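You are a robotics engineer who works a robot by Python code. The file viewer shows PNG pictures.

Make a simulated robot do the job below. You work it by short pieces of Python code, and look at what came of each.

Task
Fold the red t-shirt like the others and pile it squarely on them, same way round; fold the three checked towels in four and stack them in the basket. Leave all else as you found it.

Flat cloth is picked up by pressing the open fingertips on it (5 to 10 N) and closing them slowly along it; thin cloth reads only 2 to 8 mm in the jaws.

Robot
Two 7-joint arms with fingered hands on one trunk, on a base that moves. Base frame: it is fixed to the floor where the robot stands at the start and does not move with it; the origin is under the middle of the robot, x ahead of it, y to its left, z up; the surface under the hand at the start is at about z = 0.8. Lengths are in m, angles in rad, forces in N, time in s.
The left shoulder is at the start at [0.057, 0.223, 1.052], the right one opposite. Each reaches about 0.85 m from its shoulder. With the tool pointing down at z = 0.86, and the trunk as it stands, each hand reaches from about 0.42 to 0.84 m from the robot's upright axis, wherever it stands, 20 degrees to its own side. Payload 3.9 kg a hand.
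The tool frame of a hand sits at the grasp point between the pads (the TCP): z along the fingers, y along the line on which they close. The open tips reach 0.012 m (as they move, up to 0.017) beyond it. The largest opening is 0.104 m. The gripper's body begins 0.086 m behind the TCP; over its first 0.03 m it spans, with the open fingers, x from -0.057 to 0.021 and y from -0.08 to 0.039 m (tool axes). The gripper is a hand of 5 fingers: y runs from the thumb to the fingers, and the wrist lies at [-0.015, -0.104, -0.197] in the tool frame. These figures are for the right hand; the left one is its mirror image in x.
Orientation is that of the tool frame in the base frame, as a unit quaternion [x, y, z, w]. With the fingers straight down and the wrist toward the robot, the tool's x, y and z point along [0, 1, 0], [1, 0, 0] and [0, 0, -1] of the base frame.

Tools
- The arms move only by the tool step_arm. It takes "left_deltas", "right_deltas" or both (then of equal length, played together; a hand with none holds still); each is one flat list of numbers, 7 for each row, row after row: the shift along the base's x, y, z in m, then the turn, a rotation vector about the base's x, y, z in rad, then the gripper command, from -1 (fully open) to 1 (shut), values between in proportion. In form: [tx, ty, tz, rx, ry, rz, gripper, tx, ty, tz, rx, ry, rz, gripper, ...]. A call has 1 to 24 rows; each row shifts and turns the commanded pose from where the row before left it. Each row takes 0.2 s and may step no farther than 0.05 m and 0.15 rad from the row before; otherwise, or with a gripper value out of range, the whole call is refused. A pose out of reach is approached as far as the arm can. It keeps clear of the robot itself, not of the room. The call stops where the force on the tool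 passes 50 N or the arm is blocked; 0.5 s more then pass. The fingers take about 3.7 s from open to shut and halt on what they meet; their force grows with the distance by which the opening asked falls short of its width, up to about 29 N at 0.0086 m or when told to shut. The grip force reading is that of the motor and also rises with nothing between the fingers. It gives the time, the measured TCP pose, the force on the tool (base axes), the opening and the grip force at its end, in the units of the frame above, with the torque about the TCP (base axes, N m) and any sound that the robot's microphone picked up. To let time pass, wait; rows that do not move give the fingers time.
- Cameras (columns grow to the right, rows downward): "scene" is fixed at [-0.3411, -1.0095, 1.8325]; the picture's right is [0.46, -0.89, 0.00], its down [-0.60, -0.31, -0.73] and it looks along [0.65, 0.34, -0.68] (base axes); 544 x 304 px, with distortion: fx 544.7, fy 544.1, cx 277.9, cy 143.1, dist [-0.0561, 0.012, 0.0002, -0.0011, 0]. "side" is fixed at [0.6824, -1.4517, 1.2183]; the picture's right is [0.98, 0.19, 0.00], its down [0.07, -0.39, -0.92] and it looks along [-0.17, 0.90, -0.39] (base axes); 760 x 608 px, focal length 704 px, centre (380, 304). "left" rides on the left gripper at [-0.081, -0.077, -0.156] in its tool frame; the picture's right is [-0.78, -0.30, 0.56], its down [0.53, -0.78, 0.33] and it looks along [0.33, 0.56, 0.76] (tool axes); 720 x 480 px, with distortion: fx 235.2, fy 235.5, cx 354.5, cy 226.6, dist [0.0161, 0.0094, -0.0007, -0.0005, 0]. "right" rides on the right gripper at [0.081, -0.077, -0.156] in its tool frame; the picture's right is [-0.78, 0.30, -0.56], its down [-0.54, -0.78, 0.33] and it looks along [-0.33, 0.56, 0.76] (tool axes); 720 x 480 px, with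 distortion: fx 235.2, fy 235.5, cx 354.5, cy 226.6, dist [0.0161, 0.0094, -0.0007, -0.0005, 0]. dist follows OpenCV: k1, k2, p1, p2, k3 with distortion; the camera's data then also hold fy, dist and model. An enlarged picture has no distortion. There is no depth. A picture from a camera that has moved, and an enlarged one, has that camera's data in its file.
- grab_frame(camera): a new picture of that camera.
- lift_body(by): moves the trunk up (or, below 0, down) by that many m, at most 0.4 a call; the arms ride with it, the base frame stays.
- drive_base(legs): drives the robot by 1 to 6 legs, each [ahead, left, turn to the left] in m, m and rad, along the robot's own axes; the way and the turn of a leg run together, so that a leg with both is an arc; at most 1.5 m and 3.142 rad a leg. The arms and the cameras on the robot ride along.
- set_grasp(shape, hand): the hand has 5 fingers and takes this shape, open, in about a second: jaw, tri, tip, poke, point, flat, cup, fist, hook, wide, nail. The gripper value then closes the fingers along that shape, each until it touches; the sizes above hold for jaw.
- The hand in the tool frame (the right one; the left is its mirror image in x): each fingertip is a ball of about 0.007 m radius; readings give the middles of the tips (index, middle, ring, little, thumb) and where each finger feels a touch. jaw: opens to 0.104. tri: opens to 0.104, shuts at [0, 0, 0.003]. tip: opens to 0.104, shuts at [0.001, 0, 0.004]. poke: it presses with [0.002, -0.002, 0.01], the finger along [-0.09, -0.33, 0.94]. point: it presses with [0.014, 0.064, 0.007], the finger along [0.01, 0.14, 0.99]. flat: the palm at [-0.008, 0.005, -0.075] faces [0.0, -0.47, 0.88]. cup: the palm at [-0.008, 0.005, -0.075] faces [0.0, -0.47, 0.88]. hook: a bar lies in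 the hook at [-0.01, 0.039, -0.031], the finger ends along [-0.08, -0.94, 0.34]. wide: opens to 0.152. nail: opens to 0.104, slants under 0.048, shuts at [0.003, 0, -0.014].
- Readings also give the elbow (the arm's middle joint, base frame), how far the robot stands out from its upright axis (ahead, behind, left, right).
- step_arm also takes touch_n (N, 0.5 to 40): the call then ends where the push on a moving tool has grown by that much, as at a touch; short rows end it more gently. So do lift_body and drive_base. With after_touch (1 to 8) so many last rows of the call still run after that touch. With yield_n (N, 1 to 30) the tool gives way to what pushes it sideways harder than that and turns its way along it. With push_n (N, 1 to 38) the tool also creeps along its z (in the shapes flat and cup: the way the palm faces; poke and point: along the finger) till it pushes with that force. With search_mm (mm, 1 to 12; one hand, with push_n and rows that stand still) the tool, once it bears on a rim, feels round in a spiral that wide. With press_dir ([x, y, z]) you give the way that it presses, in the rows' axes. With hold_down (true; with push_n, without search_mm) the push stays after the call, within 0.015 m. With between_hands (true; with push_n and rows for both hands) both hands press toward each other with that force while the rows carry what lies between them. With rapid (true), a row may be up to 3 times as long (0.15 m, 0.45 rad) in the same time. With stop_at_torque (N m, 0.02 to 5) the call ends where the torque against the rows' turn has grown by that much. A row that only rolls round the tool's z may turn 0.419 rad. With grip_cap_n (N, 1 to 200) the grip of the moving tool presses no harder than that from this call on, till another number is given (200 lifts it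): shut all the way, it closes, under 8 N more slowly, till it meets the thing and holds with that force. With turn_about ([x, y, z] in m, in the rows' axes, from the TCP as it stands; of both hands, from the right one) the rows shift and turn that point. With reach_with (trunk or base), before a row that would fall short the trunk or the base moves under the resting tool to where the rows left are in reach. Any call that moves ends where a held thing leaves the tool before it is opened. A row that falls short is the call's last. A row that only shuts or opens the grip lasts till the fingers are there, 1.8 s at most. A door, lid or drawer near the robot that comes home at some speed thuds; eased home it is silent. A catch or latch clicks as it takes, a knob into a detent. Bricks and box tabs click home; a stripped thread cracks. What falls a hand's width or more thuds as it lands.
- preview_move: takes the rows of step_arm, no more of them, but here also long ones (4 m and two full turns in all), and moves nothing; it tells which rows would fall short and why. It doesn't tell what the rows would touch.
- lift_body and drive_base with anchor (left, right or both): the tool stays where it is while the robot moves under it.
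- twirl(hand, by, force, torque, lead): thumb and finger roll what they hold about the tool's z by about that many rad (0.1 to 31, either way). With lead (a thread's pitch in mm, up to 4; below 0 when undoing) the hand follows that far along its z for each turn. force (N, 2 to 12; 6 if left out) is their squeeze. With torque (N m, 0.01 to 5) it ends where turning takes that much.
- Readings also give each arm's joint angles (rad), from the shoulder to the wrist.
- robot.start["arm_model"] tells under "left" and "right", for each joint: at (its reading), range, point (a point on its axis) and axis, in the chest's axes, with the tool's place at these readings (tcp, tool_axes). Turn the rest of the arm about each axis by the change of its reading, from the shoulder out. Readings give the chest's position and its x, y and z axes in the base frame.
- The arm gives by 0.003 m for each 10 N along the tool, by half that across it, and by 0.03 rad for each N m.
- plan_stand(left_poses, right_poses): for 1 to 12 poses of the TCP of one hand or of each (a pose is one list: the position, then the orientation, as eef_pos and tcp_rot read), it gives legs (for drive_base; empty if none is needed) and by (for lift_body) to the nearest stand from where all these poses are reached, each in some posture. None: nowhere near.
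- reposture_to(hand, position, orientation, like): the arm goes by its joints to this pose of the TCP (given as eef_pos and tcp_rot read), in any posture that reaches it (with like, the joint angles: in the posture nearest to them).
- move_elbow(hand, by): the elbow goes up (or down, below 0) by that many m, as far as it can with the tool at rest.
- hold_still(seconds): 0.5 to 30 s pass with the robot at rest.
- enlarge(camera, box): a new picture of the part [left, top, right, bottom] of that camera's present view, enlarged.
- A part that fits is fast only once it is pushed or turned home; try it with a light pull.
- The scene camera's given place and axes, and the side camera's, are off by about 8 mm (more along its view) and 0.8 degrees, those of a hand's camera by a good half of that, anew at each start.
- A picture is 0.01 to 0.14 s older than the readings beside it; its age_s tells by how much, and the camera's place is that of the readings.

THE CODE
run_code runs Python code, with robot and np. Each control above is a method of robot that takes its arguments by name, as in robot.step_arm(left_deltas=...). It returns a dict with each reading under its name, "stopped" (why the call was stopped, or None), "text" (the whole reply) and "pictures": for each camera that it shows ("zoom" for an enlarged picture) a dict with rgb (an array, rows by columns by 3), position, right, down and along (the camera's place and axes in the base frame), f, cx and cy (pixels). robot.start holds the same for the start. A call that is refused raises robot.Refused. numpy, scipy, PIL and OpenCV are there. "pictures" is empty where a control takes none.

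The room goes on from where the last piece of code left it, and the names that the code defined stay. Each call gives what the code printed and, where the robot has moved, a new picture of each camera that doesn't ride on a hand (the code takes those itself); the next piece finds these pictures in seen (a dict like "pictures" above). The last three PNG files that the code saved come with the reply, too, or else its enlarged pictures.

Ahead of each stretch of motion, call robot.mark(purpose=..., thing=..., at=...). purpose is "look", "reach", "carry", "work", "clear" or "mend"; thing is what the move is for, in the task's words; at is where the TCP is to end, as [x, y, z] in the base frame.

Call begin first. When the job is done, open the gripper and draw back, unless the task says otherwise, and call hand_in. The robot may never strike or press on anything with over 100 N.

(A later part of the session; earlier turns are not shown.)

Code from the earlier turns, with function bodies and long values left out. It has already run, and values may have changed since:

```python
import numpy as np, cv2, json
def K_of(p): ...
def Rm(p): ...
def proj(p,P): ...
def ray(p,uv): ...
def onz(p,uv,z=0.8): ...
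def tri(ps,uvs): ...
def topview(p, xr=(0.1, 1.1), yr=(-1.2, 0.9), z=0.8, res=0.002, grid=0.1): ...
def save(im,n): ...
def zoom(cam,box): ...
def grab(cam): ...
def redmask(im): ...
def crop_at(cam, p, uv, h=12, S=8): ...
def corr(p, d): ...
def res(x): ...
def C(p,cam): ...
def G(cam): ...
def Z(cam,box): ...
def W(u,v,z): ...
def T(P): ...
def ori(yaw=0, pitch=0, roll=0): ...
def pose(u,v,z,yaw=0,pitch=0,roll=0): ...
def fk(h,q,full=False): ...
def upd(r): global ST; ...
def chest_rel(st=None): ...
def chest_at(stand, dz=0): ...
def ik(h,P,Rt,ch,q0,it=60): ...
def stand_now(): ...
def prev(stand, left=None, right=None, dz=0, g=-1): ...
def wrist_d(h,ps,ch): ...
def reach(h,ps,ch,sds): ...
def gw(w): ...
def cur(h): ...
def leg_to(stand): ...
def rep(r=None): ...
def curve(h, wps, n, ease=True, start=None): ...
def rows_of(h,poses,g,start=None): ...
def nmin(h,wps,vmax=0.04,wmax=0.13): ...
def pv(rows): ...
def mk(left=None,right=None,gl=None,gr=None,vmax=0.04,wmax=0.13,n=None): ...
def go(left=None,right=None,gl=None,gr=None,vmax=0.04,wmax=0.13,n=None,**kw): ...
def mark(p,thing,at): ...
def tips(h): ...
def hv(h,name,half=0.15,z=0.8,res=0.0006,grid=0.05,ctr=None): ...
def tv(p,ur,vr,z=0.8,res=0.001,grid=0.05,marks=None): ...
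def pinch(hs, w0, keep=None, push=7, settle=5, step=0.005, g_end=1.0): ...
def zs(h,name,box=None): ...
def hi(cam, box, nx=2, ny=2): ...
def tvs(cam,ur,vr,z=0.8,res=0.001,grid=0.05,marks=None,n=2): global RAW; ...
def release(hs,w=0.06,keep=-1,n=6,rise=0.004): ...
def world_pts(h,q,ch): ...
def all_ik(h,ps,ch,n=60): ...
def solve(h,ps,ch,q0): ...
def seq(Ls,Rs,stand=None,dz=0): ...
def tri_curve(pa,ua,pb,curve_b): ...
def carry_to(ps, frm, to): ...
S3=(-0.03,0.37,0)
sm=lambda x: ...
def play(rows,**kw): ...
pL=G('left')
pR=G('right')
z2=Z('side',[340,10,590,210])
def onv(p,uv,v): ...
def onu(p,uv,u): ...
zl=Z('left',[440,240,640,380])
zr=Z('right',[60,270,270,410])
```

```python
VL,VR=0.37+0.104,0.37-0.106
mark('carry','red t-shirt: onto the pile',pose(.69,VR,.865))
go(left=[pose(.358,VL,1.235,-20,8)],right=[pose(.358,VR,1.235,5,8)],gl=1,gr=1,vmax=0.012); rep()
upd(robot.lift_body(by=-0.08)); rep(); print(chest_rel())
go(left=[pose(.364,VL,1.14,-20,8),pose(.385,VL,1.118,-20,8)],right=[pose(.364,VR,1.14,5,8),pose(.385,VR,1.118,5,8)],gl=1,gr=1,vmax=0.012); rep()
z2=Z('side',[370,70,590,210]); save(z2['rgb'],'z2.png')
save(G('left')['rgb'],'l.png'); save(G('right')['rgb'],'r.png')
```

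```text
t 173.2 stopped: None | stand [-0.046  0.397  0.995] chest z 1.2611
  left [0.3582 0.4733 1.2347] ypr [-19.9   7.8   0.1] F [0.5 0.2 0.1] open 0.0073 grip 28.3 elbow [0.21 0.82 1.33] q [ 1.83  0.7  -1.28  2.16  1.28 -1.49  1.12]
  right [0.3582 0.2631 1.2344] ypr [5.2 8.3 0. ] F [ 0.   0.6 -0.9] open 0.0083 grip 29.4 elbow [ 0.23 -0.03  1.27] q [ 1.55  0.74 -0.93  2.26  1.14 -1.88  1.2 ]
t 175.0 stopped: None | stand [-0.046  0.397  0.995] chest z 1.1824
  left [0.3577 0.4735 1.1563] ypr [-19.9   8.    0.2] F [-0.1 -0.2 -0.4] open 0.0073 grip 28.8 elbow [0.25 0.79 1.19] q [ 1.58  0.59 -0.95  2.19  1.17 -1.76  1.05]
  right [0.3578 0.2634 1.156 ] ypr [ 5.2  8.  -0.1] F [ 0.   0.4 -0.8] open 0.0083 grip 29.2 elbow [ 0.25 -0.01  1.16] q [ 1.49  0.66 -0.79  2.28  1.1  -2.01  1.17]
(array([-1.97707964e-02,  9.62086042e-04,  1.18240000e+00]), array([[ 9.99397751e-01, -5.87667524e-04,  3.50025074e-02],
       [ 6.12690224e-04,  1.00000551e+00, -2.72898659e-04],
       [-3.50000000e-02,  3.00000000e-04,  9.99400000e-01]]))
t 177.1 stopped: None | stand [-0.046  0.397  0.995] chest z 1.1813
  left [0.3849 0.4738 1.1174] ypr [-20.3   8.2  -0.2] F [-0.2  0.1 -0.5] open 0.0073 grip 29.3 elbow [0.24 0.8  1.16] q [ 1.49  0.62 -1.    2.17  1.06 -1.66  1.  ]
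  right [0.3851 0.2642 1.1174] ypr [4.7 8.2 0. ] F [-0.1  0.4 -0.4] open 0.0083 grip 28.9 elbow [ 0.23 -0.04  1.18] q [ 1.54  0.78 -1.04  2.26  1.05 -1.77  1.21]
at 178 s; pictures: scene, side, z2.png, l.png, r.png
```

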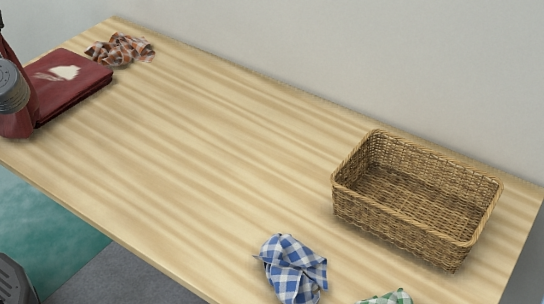

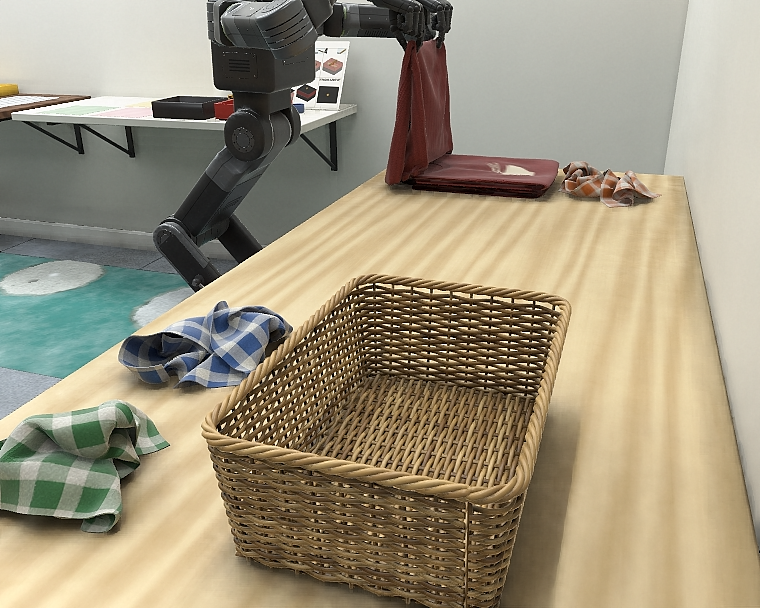

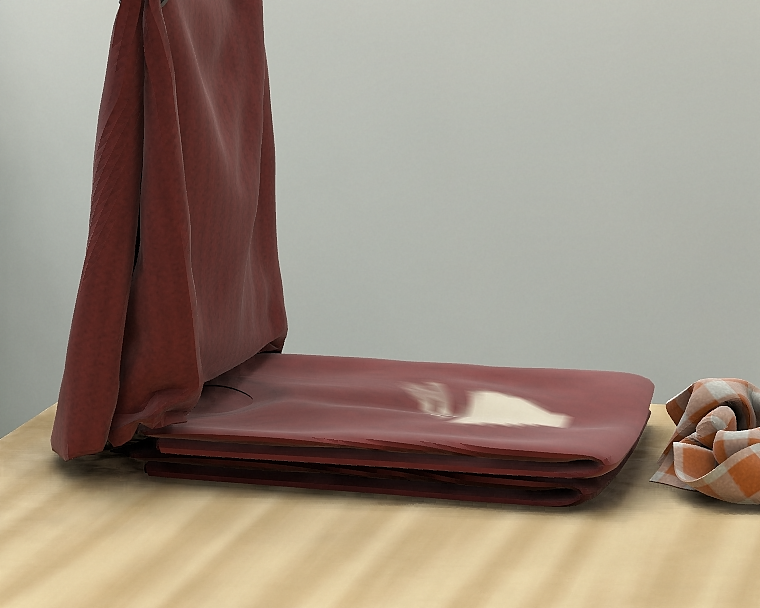

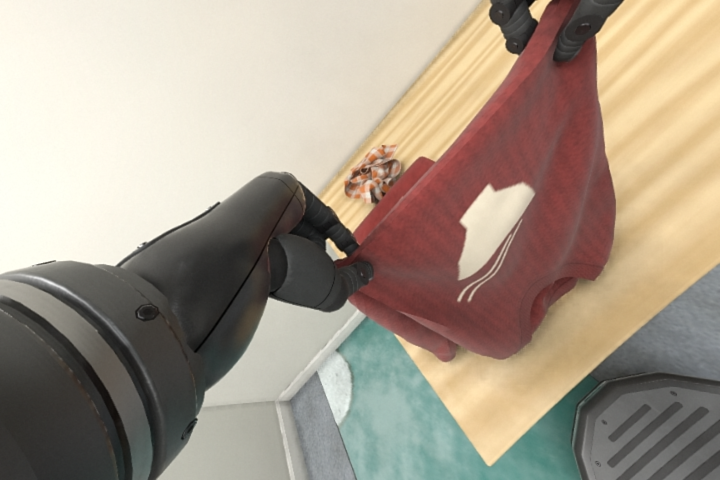

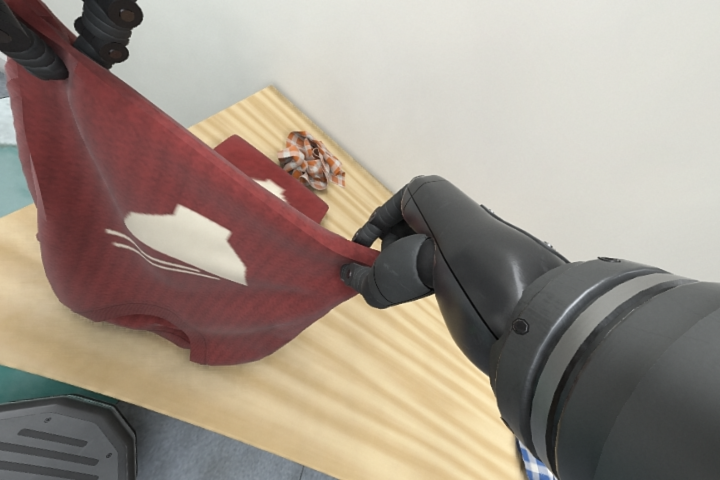

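```python
zl=Z('left',[440,240,640,380]); zr=Z('right',[60,260,270,400]); z2=Z('side',[370,140,470,210])
save(zl['rgb'],'l.png'); save(zr['rgb'],'r.png'); save(z2['rgb'],'z2.png')
```

```text
at 178 s; pictures: l.png, r.png, z2.png
```

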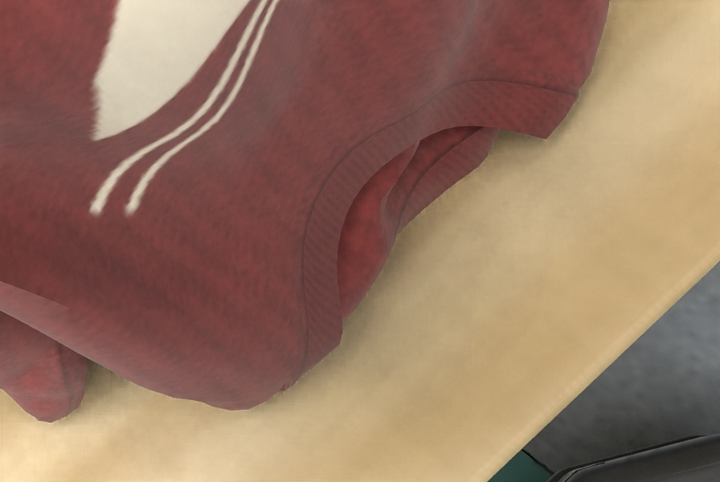

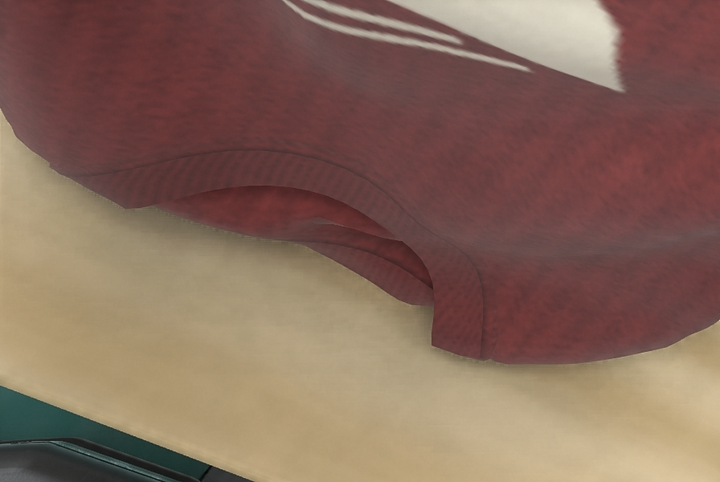

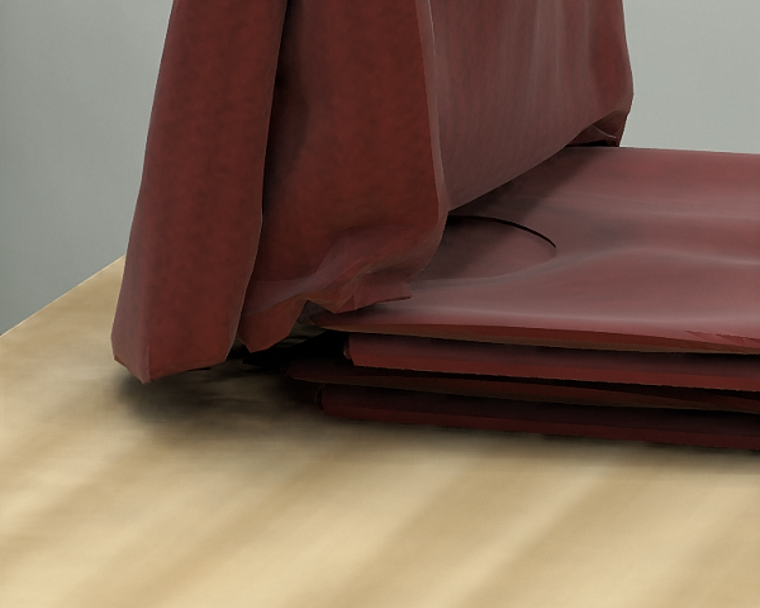

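```python
pts=[(.43,1.128,6),(.50,1.10,4),(.575,1.03,3)]
go(left=[pose(u,VL,z,-20,p) for u,z,p in pts],right=[pose(u,VR,z,8,p) for u,z,p in pts],gl=1,gr=1,vmax=0.018); rep()
z2=Z('side',[370,100,590,210]); save(z2['rgb'],'z2.png')
save(G('left')['rgb'],'l.png'); save(tvs('scene',(0.28,0.8),(0.1,0.6),z=0.836,res=0.0007),'t1.png')
```

```text
t 181.5 stopped: None | stand [-0.046  0.397  0.995] chest z 1.1815
  left [0.5752 0.4734 1.0283] ypr [-19.9   3.1   0.1] F [ 0.1  0.1 -0.2] open 0.0073 grip 28.8 elbow [0.27 0.74 1.13] q [ 1.41  0.4  -1.12  1.39  0.96 -1.29  0.53]
  right [0.5743 0.2635 1.0293] ypr [8.1 2.7 0.2] F [-0.1  0.2 -0.5] open 0.0083 grip 28.8 elbow [0.26 0.02 1.14] q [ 1.42  0.57 -1.16  1.5   0.93 -1.35  0.73]
at 182 s; pictures: scene, side, z2.png, l.png, t1.png
```

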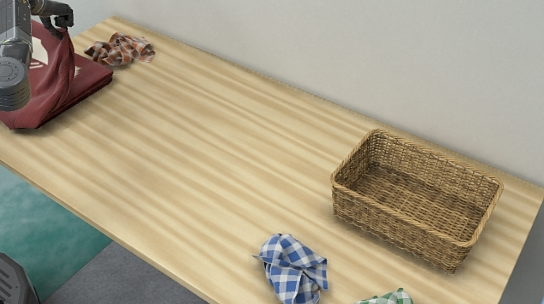

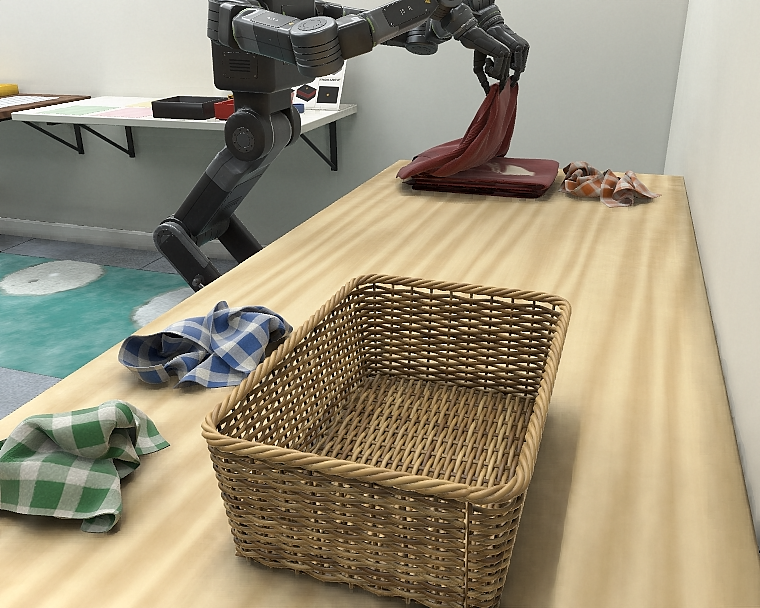

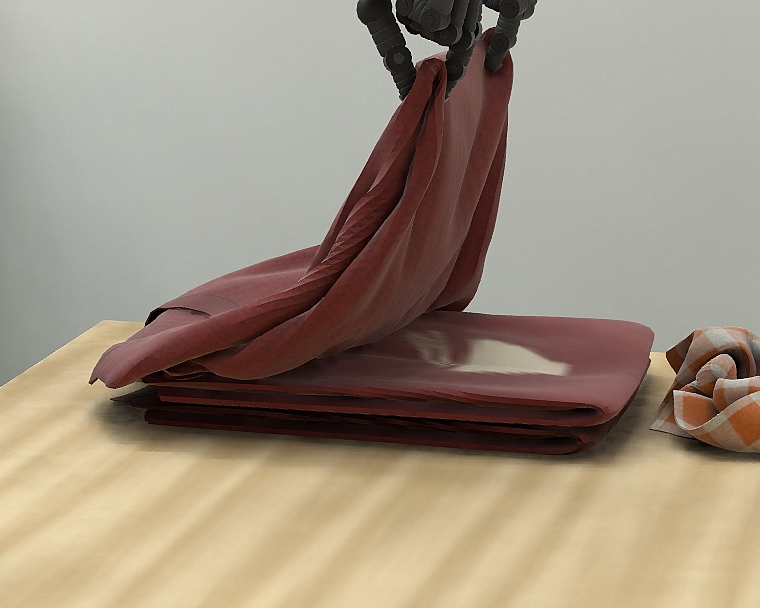

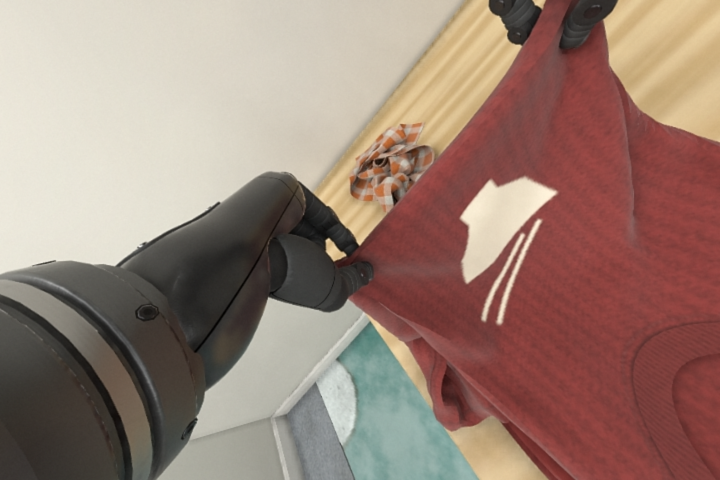

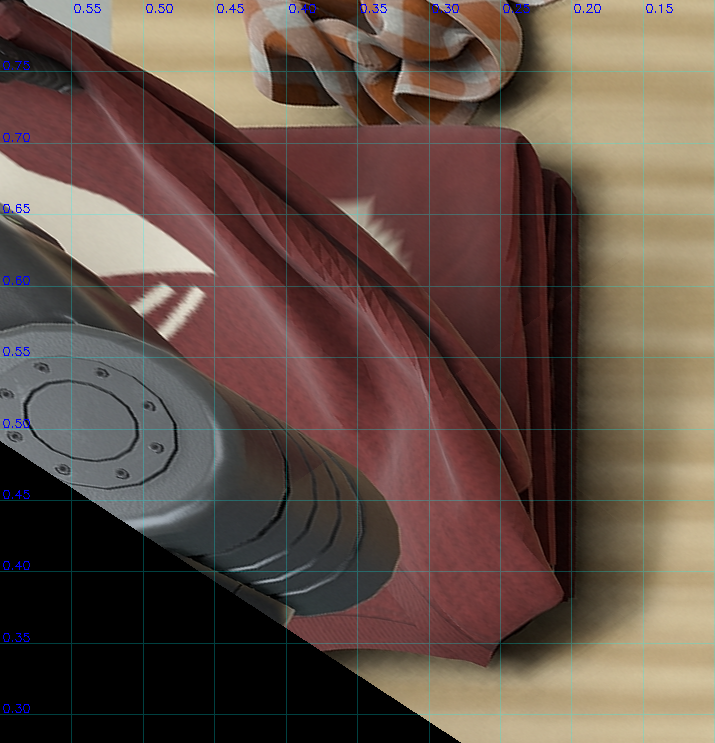

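```python
pts=[(.635,.965,3),(.675,.905,6),(.690,.872,8)]
go(left=[pose(u,VL,z,-15,p) for u,z,p in pts],right=[pose(u,VR,z,8,p) for u,z,p in pts],gl=1,gr=1,vmax=0.016); rep()
z2=Z('side',[380,110,590,215]); save(z2['rgb'],'z2.png')
save(G('right')['rgb'],'l.png'); save(tvs('scene',(0.28,0.8),(0.1,0.6),z=0.85,res=0.0007),'t1.png')
```

```text
t 186.0 stopped: None | stand [-0.046  0.397  0.995] chest z 1.1815
  left [0.6906 0.4746 0.8724] ypr [-15.    7.6  -0.1] F [ 0.2 -0.2  0.3] open 0.0073 grip 29.1 elbow [0.28 0.63 1.09] q [ 1.28  0.06 -1.12  0.54  0.89 -0.74  0.22]
  right [0.6908 0.2642 0.8722] ypr [ 8.4  8.  -0.1] F [-0.7  0.3  0.5] open 0.0083 grip 28.5 elbow [0.28 0.11 1.08] q [ 1.25  0.27 -1.18  0.77  0.8  -0.79  0.46]
at 189 s; pictures: scene, side, z2.png, l.png, t1.png
```

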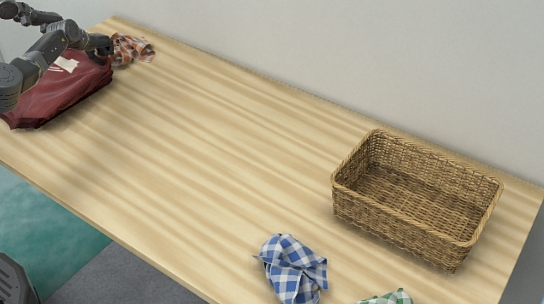

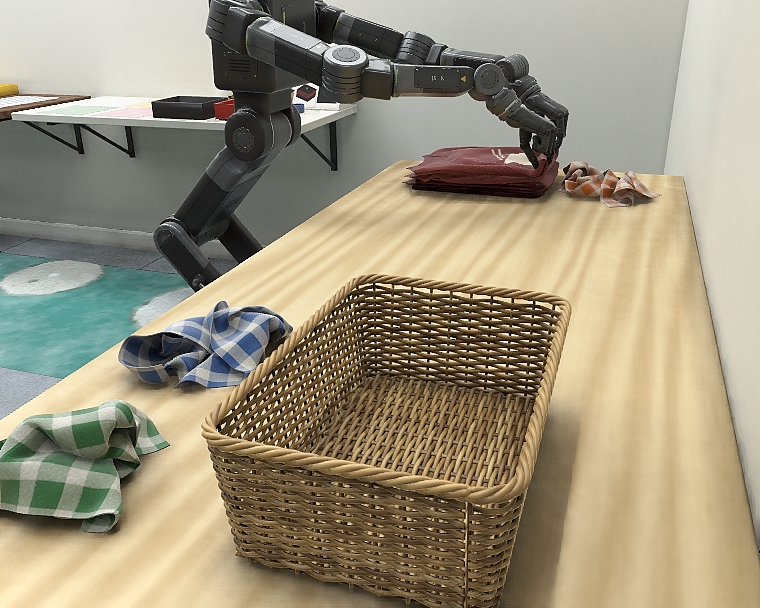

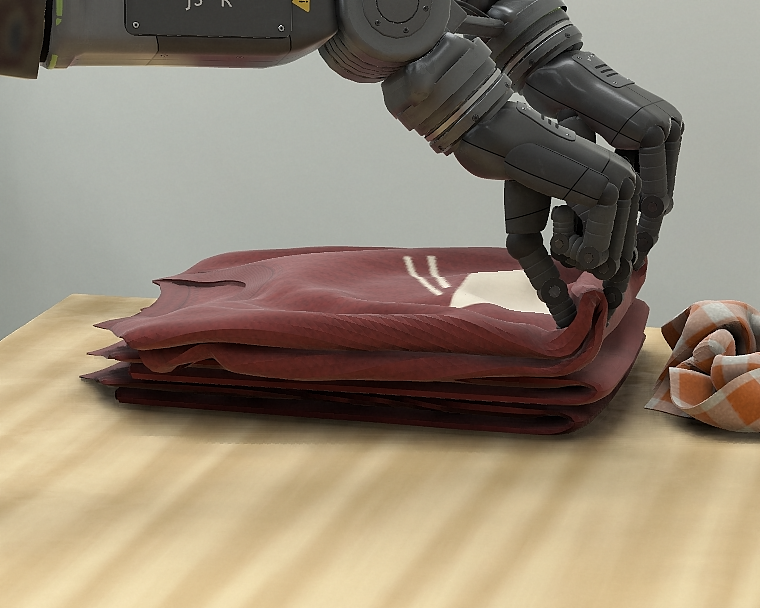

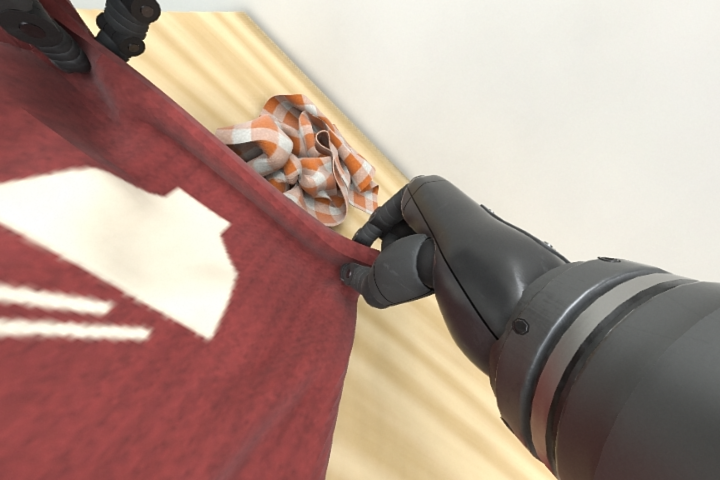

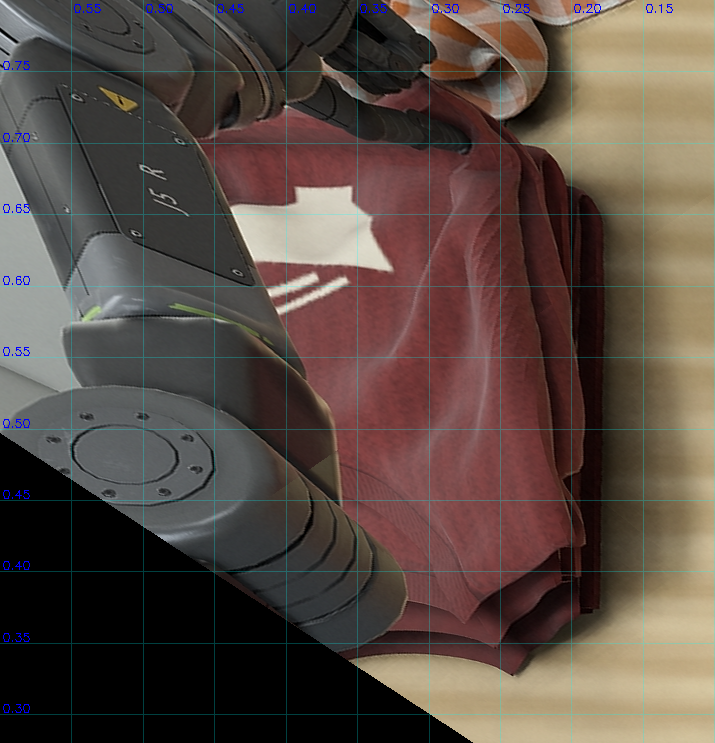

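```python
go(left=[pose(.682,VL,.868,-15,3)],right=[pose(.682,VR,.868,8,3)],gl=1,gr=1,vmax=0.006)
mark('clear','red t-shirt',pose(.70,VR,.95))
release(['left','right'],0.055,keep=-1)
z2=Z('side',[380,110,590,215]); save(z2['rgb'],'z2.png')
save(G('right')['rgb'],'r.png');save(G('left')['rgb'],'l.png')
```

```text
!! off target {'left': 0.014812781290912635, 'right': 0.012094195771209968}
time: 196.5
left_eef_pos: [0.7508, 0.3697, 0.8691]
left_tcp_rot: [0.834, 0.551, 0.015, 0.023]
left_ft_force: [0.5, 0.7, 0.4]
left_ft_torque: [-0.08, 0.07, -0.07]
left_opening: 0.0277
left_grip_force: 0.1
left_shape: tip
left_fingertips: [[-0.0002, 0.0228, 0.0043], [0.0077, -0.0043, -0.0474], [0.0246, -0.0069, -0.0554], [0.036, -0.0086, -0.0629], [-0.0005, -0.0228, 0.0028]]
left_joint angles: [1.374, -0.117, -1.047, 0.166, 1.009, -0.724, -0.024]
left_elbow: [0.365, 0.526, 1.116]
left hand out of reach, approached as far as the arm can: row 5 (row 5: the arm is stretched; short by 0.004 m and 0.0 rad)
right_eef_pos: [0.7241, 0.1648, 0.8699]
right_tcp_rot: [0.709, 0.704, 0.021, 0.02]
right_ft_force: [-0.2, 0.0, 0.3]
right_ft_torque: [-0.01, -0.02, -0.01]
right_opening: 0.0284
right_grip_force: 0.1
right_shape: tip
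right_fingertips: [[0.0009, 0.022, 0.0044], [-0.0096, -0.0039, -0.0477], [-0.025, -0.0065, -0.0563], [-0.037, -0.0074, -0.0625], [-0.0003, -0.0228, 0.0032]]
right_joint angles: [1.299, 0.178, -1.15, 0.586, 0.897, -0.831, 0.326]
right_elbow: [0.308, 0.099, 1.09]
left joints allow a turn about the tool's z of: [0.0, 0.0]
right joints allow a turn about the tool's z of: [0.698, -0.175]
trunk travel left (down, up): [-0.296, 0.096]
robot x, y, heading: [0.0109, 0.3998, -0.124]
stands out: [0.78, 0.37, 0.28, 0.34]
chest position: [-0.0063, 0.4025, 1.1815]
chest axes: [[0.9917, -0.123, -0.0375], [0.1231, 0.9924, 0.0006], [0.0371, -0.0052, 0.9993]]
t 196.5 stopped: None | stand [-0.046  0.397  0.995] chest z 1.1815
  left [0.6912 0.4718 0.8691] ypr [-15.    3.1  -0. ] F [0.4 0.8 0.4] open 0.0277 grip 0.1 elbow [0.29 0.57 1.12] q [ 1.37 -0.12 -1.05  0.17  1.01 -0.72 -0.02]
  right [0.6937 0.2652 0.8699] ypr [7.7 3.3 0.1] F [-0.2 -0.   0.3] open 0.0284 grip 0.1 elbow [0.29 0.14 1.09] q [ 1.3   0.18 -1.15  0.59  0.9  -0.83  0.33]
at 197 s; pictures: scene, side, z2.png, r.png, l.png
```

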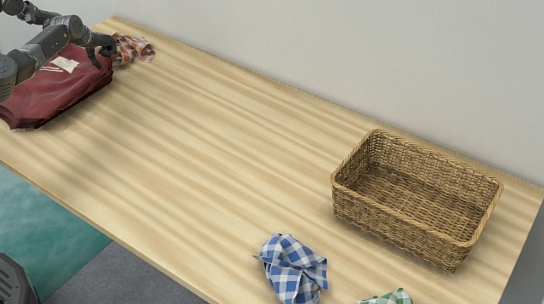

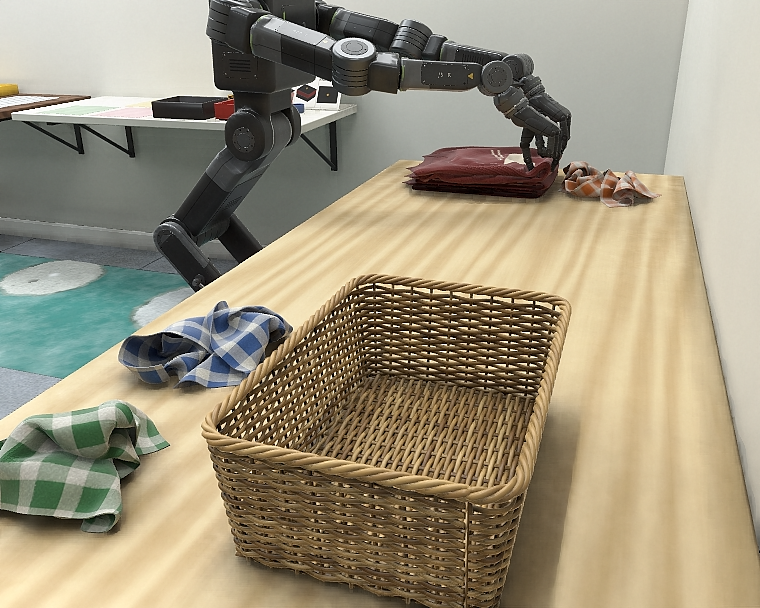

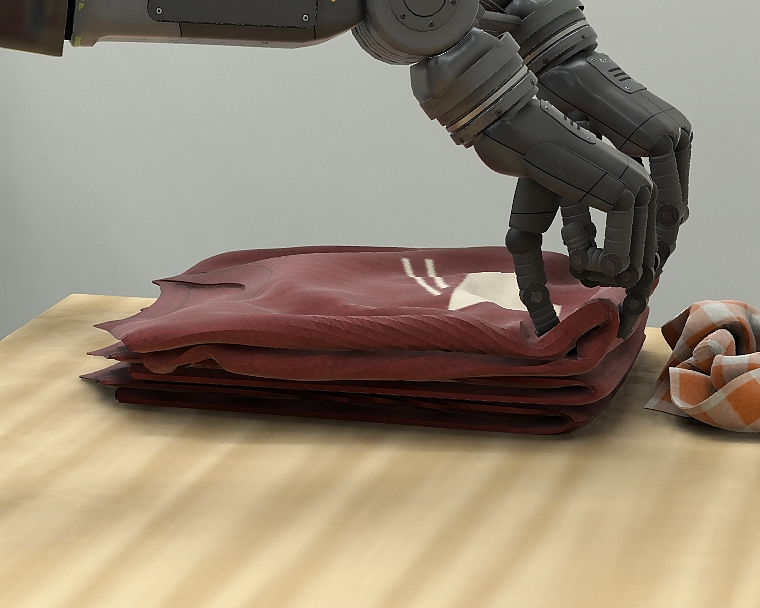

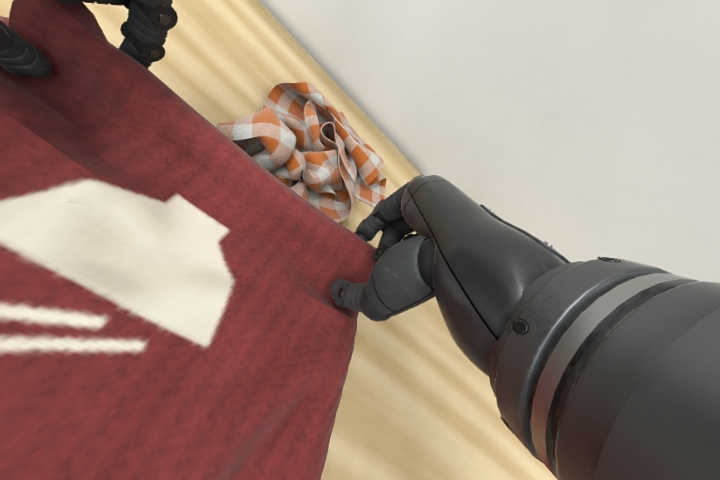

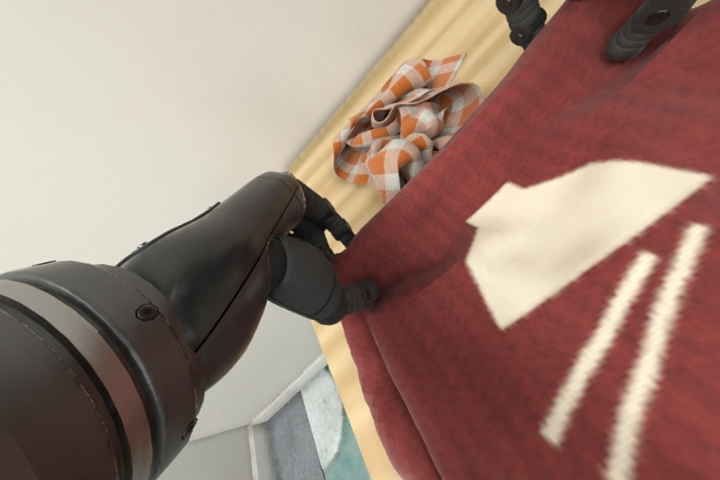

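```python
_play=play
def play(rows,**kw):
    r=_play(rows,**kw)
    for k,v in r.items():
        if 'out of reach' in k: print('!!',k,v)
    return r
go(left=[pose(.70,.471,.882,-15,16)],right=[pose(.703,.266,.882,8,16)],gl=gw(.055),gr=gw(.055),n=5); rep()
go(left=[pose(.69,.475,.93,-15,14),pose(.66,.50,.99,-15,8)],right=[pose(.69,.26,.93,8,14),pose(.66,.235,.99,8,8)]); rep()
z2=Z('side',[380,110,590,215]); save(z2['rgb'],'z2.png')
pL=G('left'); pR=G('right')
save(np.hstack([pL['rgb'],pR['rgb']]),'l.png')
save(np.hstack([tv(pL,(0.3,1.0),(0.15,0.62),z=0.85,res=0.001),tv(pR,(0.3,1.0),(0.15,0.62),z=0.85,res=0.001)]),'t1.png')
```

```text
t 197.9 stopped: None | stand [-0.046  0.397  0.995] chest z 1.1811
  left [0.6982 0.4719 0.8825] ypr [-14.9  15.8  -0. ] F [ 0.3  0.6 -0.1] open 0.0538 grip 0.0 elbow [0.28 0.66 1.08] q [ 1.27  0.15 -1.26  0.72  0.8  -0.61  0.46]
  right [0.703  0.2659 0.8818] ypr [ 8.2 15.9 -0. ] F [-0.2 -0.   0.1] open 0.0538 grip 0.1 elbow [0.28 0.1  1.07] q [ 1.24  0.31 -1.22  0.85  0.68 -0.67  0.61]
t 199.3 stopped: None | stand [-0.046  0.397  0.995] chest z 1.1805
  left [0.6599 0.4995 0.9892] ypr [-15.1   8.1   0.3] F [0.2 0.4 0. ] open 0.0541 grip 0.1 elbow [0.28 0.71 1.13] q [ 1.42  0.31 -1.2   1.02  0.94 -1.01  0.44]
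  right [0.6603 0.2352 0.9897] ypr [7.6 8.  0.1] F [-0.2 -0.   0.2] open 0.0538 grip 0.0 elbow [0.27 0.05 1.12] q [ 1.4   0.48 -1.18  1.14  0.89 -1.06  0.55]
at 199 s; pictures: scene, side, z2.png, l.png, t1.png
```

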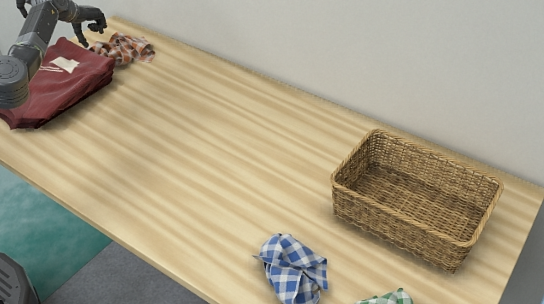

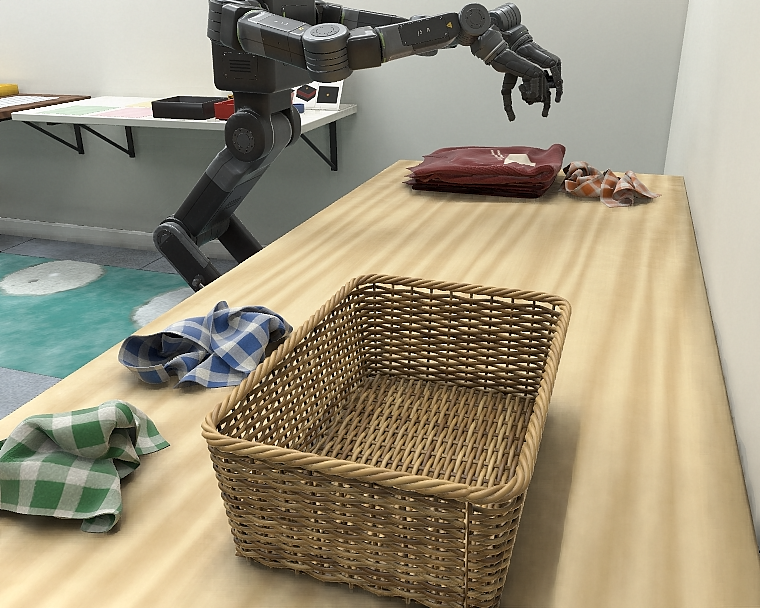

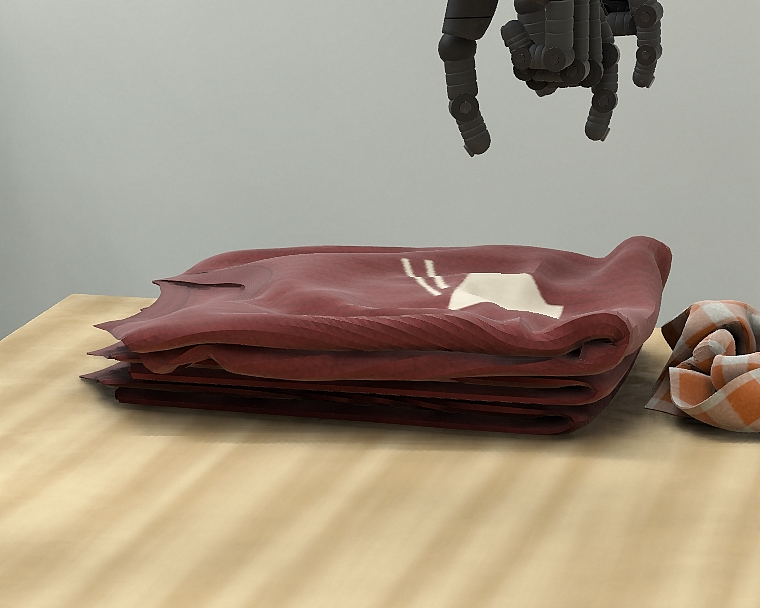

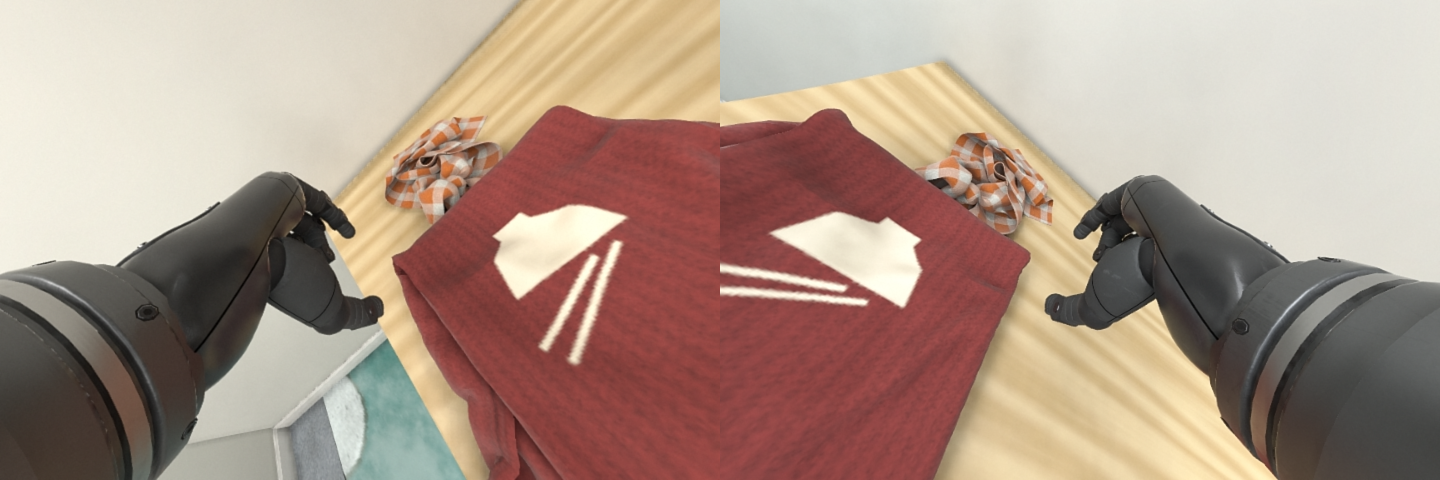

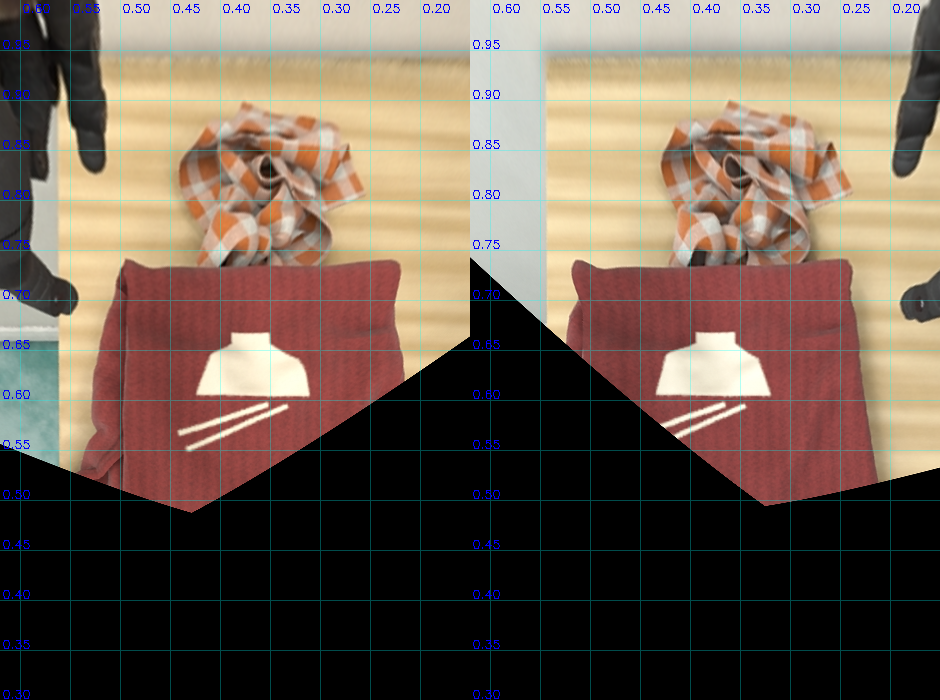

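```python
pl=pose(.52,.60,.92,-50,0)
mark('reach','red t-shirt: left edge on the pile',pl)
go(left=[pl],gl=gw(.02)); rep()
pL=G('left'); save(pL['rgb'],'l.png')
save(tv(pL,(0.3,0.8),(0.2,0.65),z=0.845,res=0.0007),'t1.png')
zl=Z('left',[380,130,720,420]); save(zl['rgb'],'l2.png')
```

```text
t 201.6 stopped: None | stand [-0.046  0.397  0.995] chest z 1.182
  left [0.5203 0.6    0.9202] ypr [-49.9   0.1  -0.1] F [ 0.2  0.4 -0.1] open 0.0168 grip 0.0 elbow [0.2  0.84 1.09] q [ 1.2   0.76 -1.13  1.44  1.46 -1.06 -0.33]
  right [0.66   0.2362 0.9902] ypr [ 7.6  8.  -0. ] F [-0.2 -0.1  0.1] open 0.0538 grip 0.0 elbow [0.27 0.05 1.12] q [ 1.39  0.48 -1.18  1.13  0.89 -1.05  0.55]
at 202 s; pictures: scene, side, l.png, t1.png, l2.png
```

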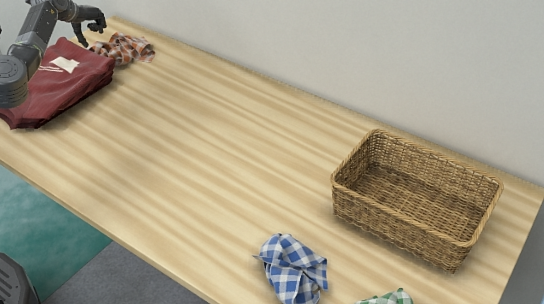

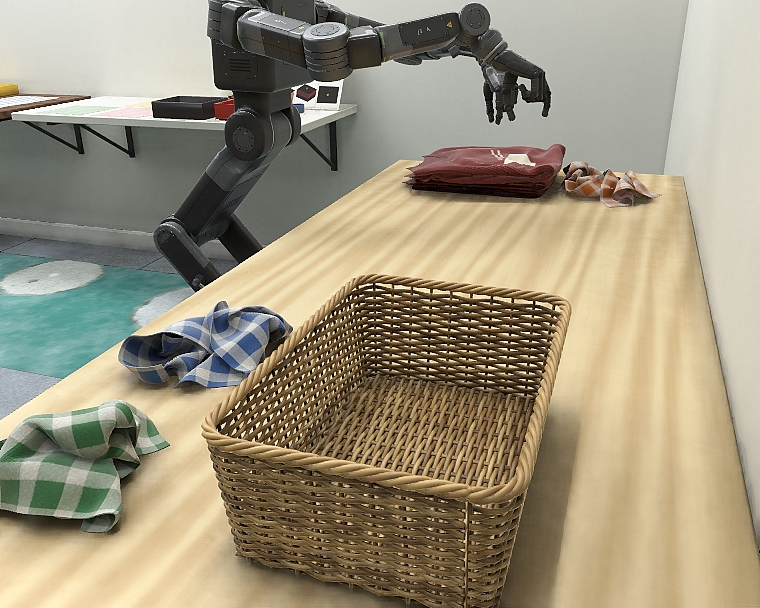

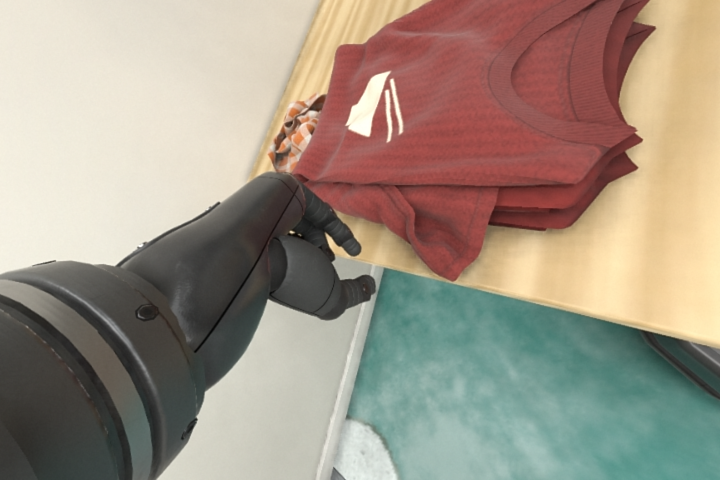

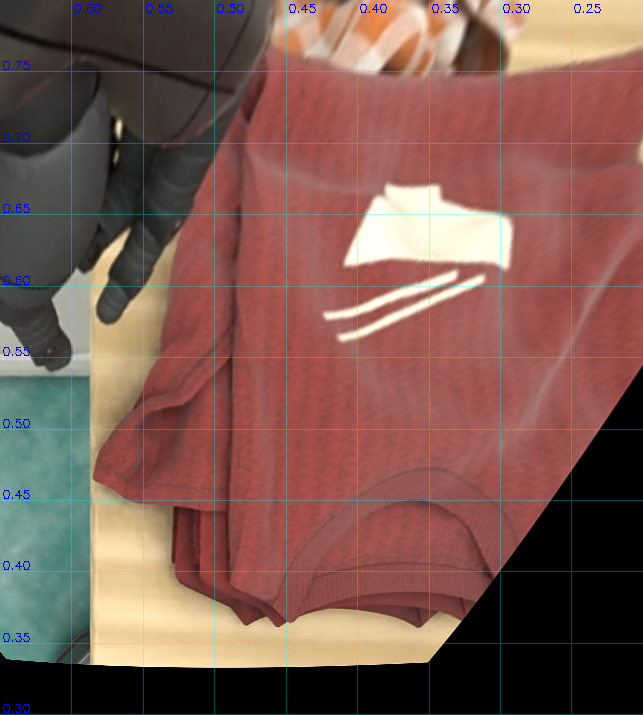

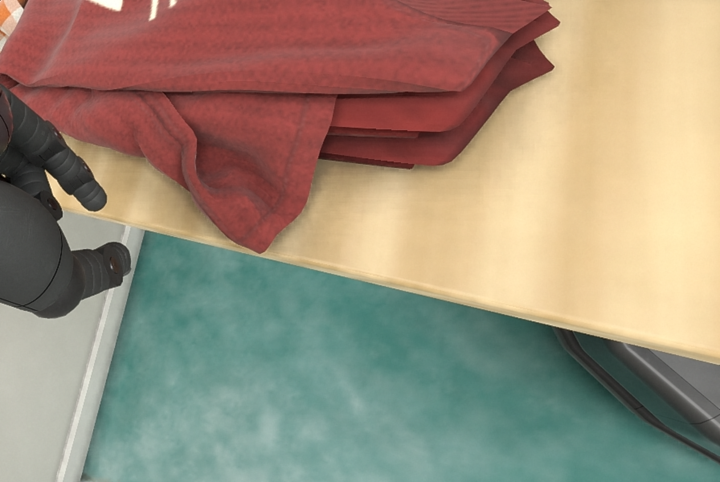

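```python
pL0=pL; zl0=zl
pr=pose(.43,.475,.915,80); pl=pose(.49,.66,.91,-75,15)
mark('mend','red t-shirt: lift the top layer at the left edge',pr)
go(left=[pl],right=[pose(.52,.37,.96,50,3),pr],gl=gw(.034),gr=gw(.036)); rep()
pL=G('left'); pR=G('right')
zl=Z('left',[340,90,620,330]); zr=Z('right',[220,130,480,370])
save(zl['rgb'],'l.png'); save(zr['rgb'],'r.png')
```

```text
t 205.4 stopped: None | stand [-0.046  0.397  0.995] chest z 1.1815
  left [0.4903 0.6605 0.9097] ypr [-75.   14.8  -0.1] F [0.1 0.7 0. ] open 0.0314 grip 0.1 elbow [0.17 0.86 1.07] q [ 1.04  0.84 -0.92  1.22  1.99 -1.23 -1.21]
  right [0.4297 0.4743 0.9152] ypr [80.3 -0.1  0.1] F [-0.3  0.1  0.1] open 0.0383 grip 0.0 elbow [0.28 0.1  1.08] q [ 1.26  0.3  -1.28  1.48  1.4  -1.09 -0.3 ]
at 205 s; pictures: scene, side, l.png, r.png
```

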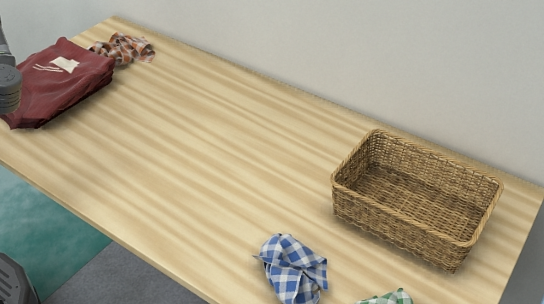

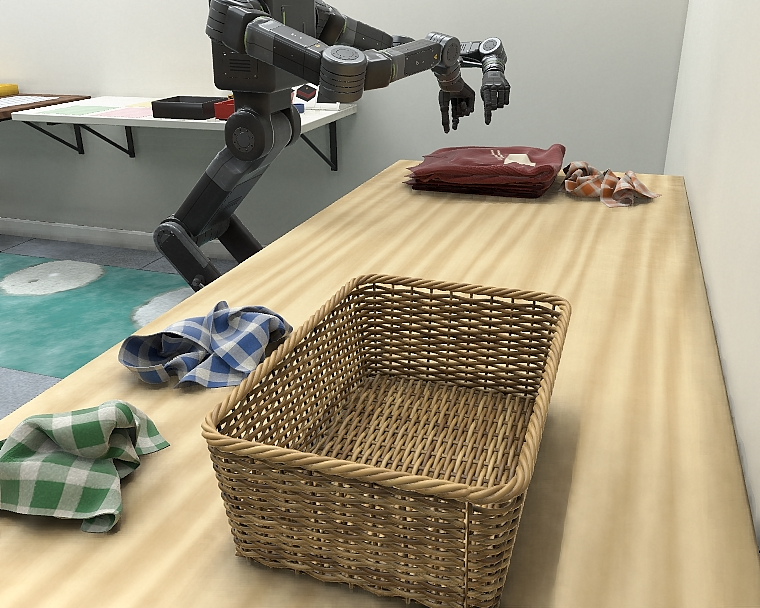

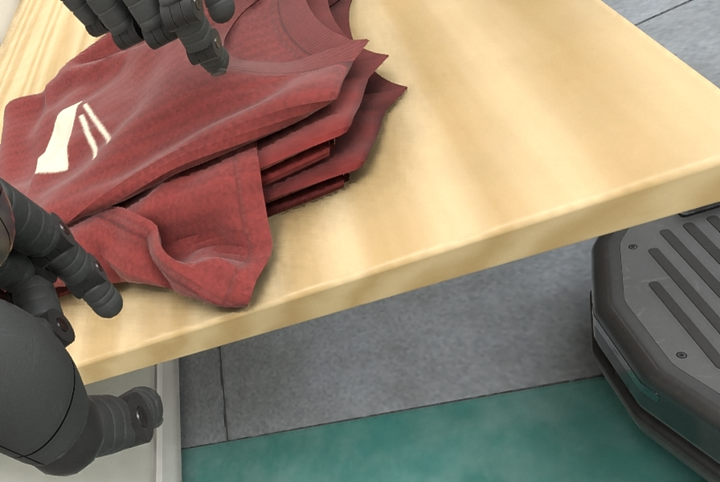

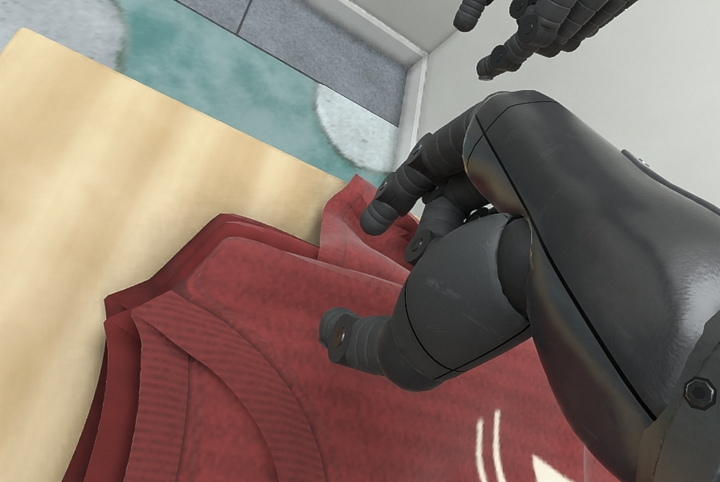

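```python
for nm,ps,uv in [('corner',[zl0,zl,zr],[(262,252),(247,306),(356,175)]),('hem@edge',[zl0,zl],[(335,96),(257,147)]),('shoulder',[zl0,zl,zr],[(462,90),(335,98),(226,238)]),('ridge',[zl0,zl],[(193,135),(157,228)]),('hem knee',[zl0,zl],[(305,207),(270,250)]),('lower shoulder',[zl0,zl,zr],[(446,130),(346,133),(220,214)]),('tipL',[zl,zr],[(368,41),(131,311)])]:
    X,e=tri(ps,uv); print(nm,np.round(T(X),3),np.round(e,1))
print(tri_curve(zr,(310,260),zl,[(335,98),(257,141),(180,175),(100,212)]))
print(tri_curve(zr,(400,285),zl,[(335,98),(257,141),(180,175),(100,212)]))
```

```text
corner [0.47  0.585 0.813] [6.9 4.2 5.3]
hem@edge [0.442 0.489 0.839] [2.6 2. ]
shoulder [0.389 0.493 0.849] [7.8 1.6 6.9]
ridge [0.522 0.517 0.837] [2.4 2.2]
hem knee [0.454 0.548 0.808] [0.4 0.4]
lower shoulder [0.389 0.509 0.835] [15.5  4.3 14.9]
tipL [0.36  0.45  0.844] [3.6 4.4]
(array([0.431, 0.499, 0.851]), array([0.1, 0.1]))
(array([0.487, 0.502, 0.858]), array([0.3, 0.2]))
at 205 s; pictures: none, as the robot has not moved
```

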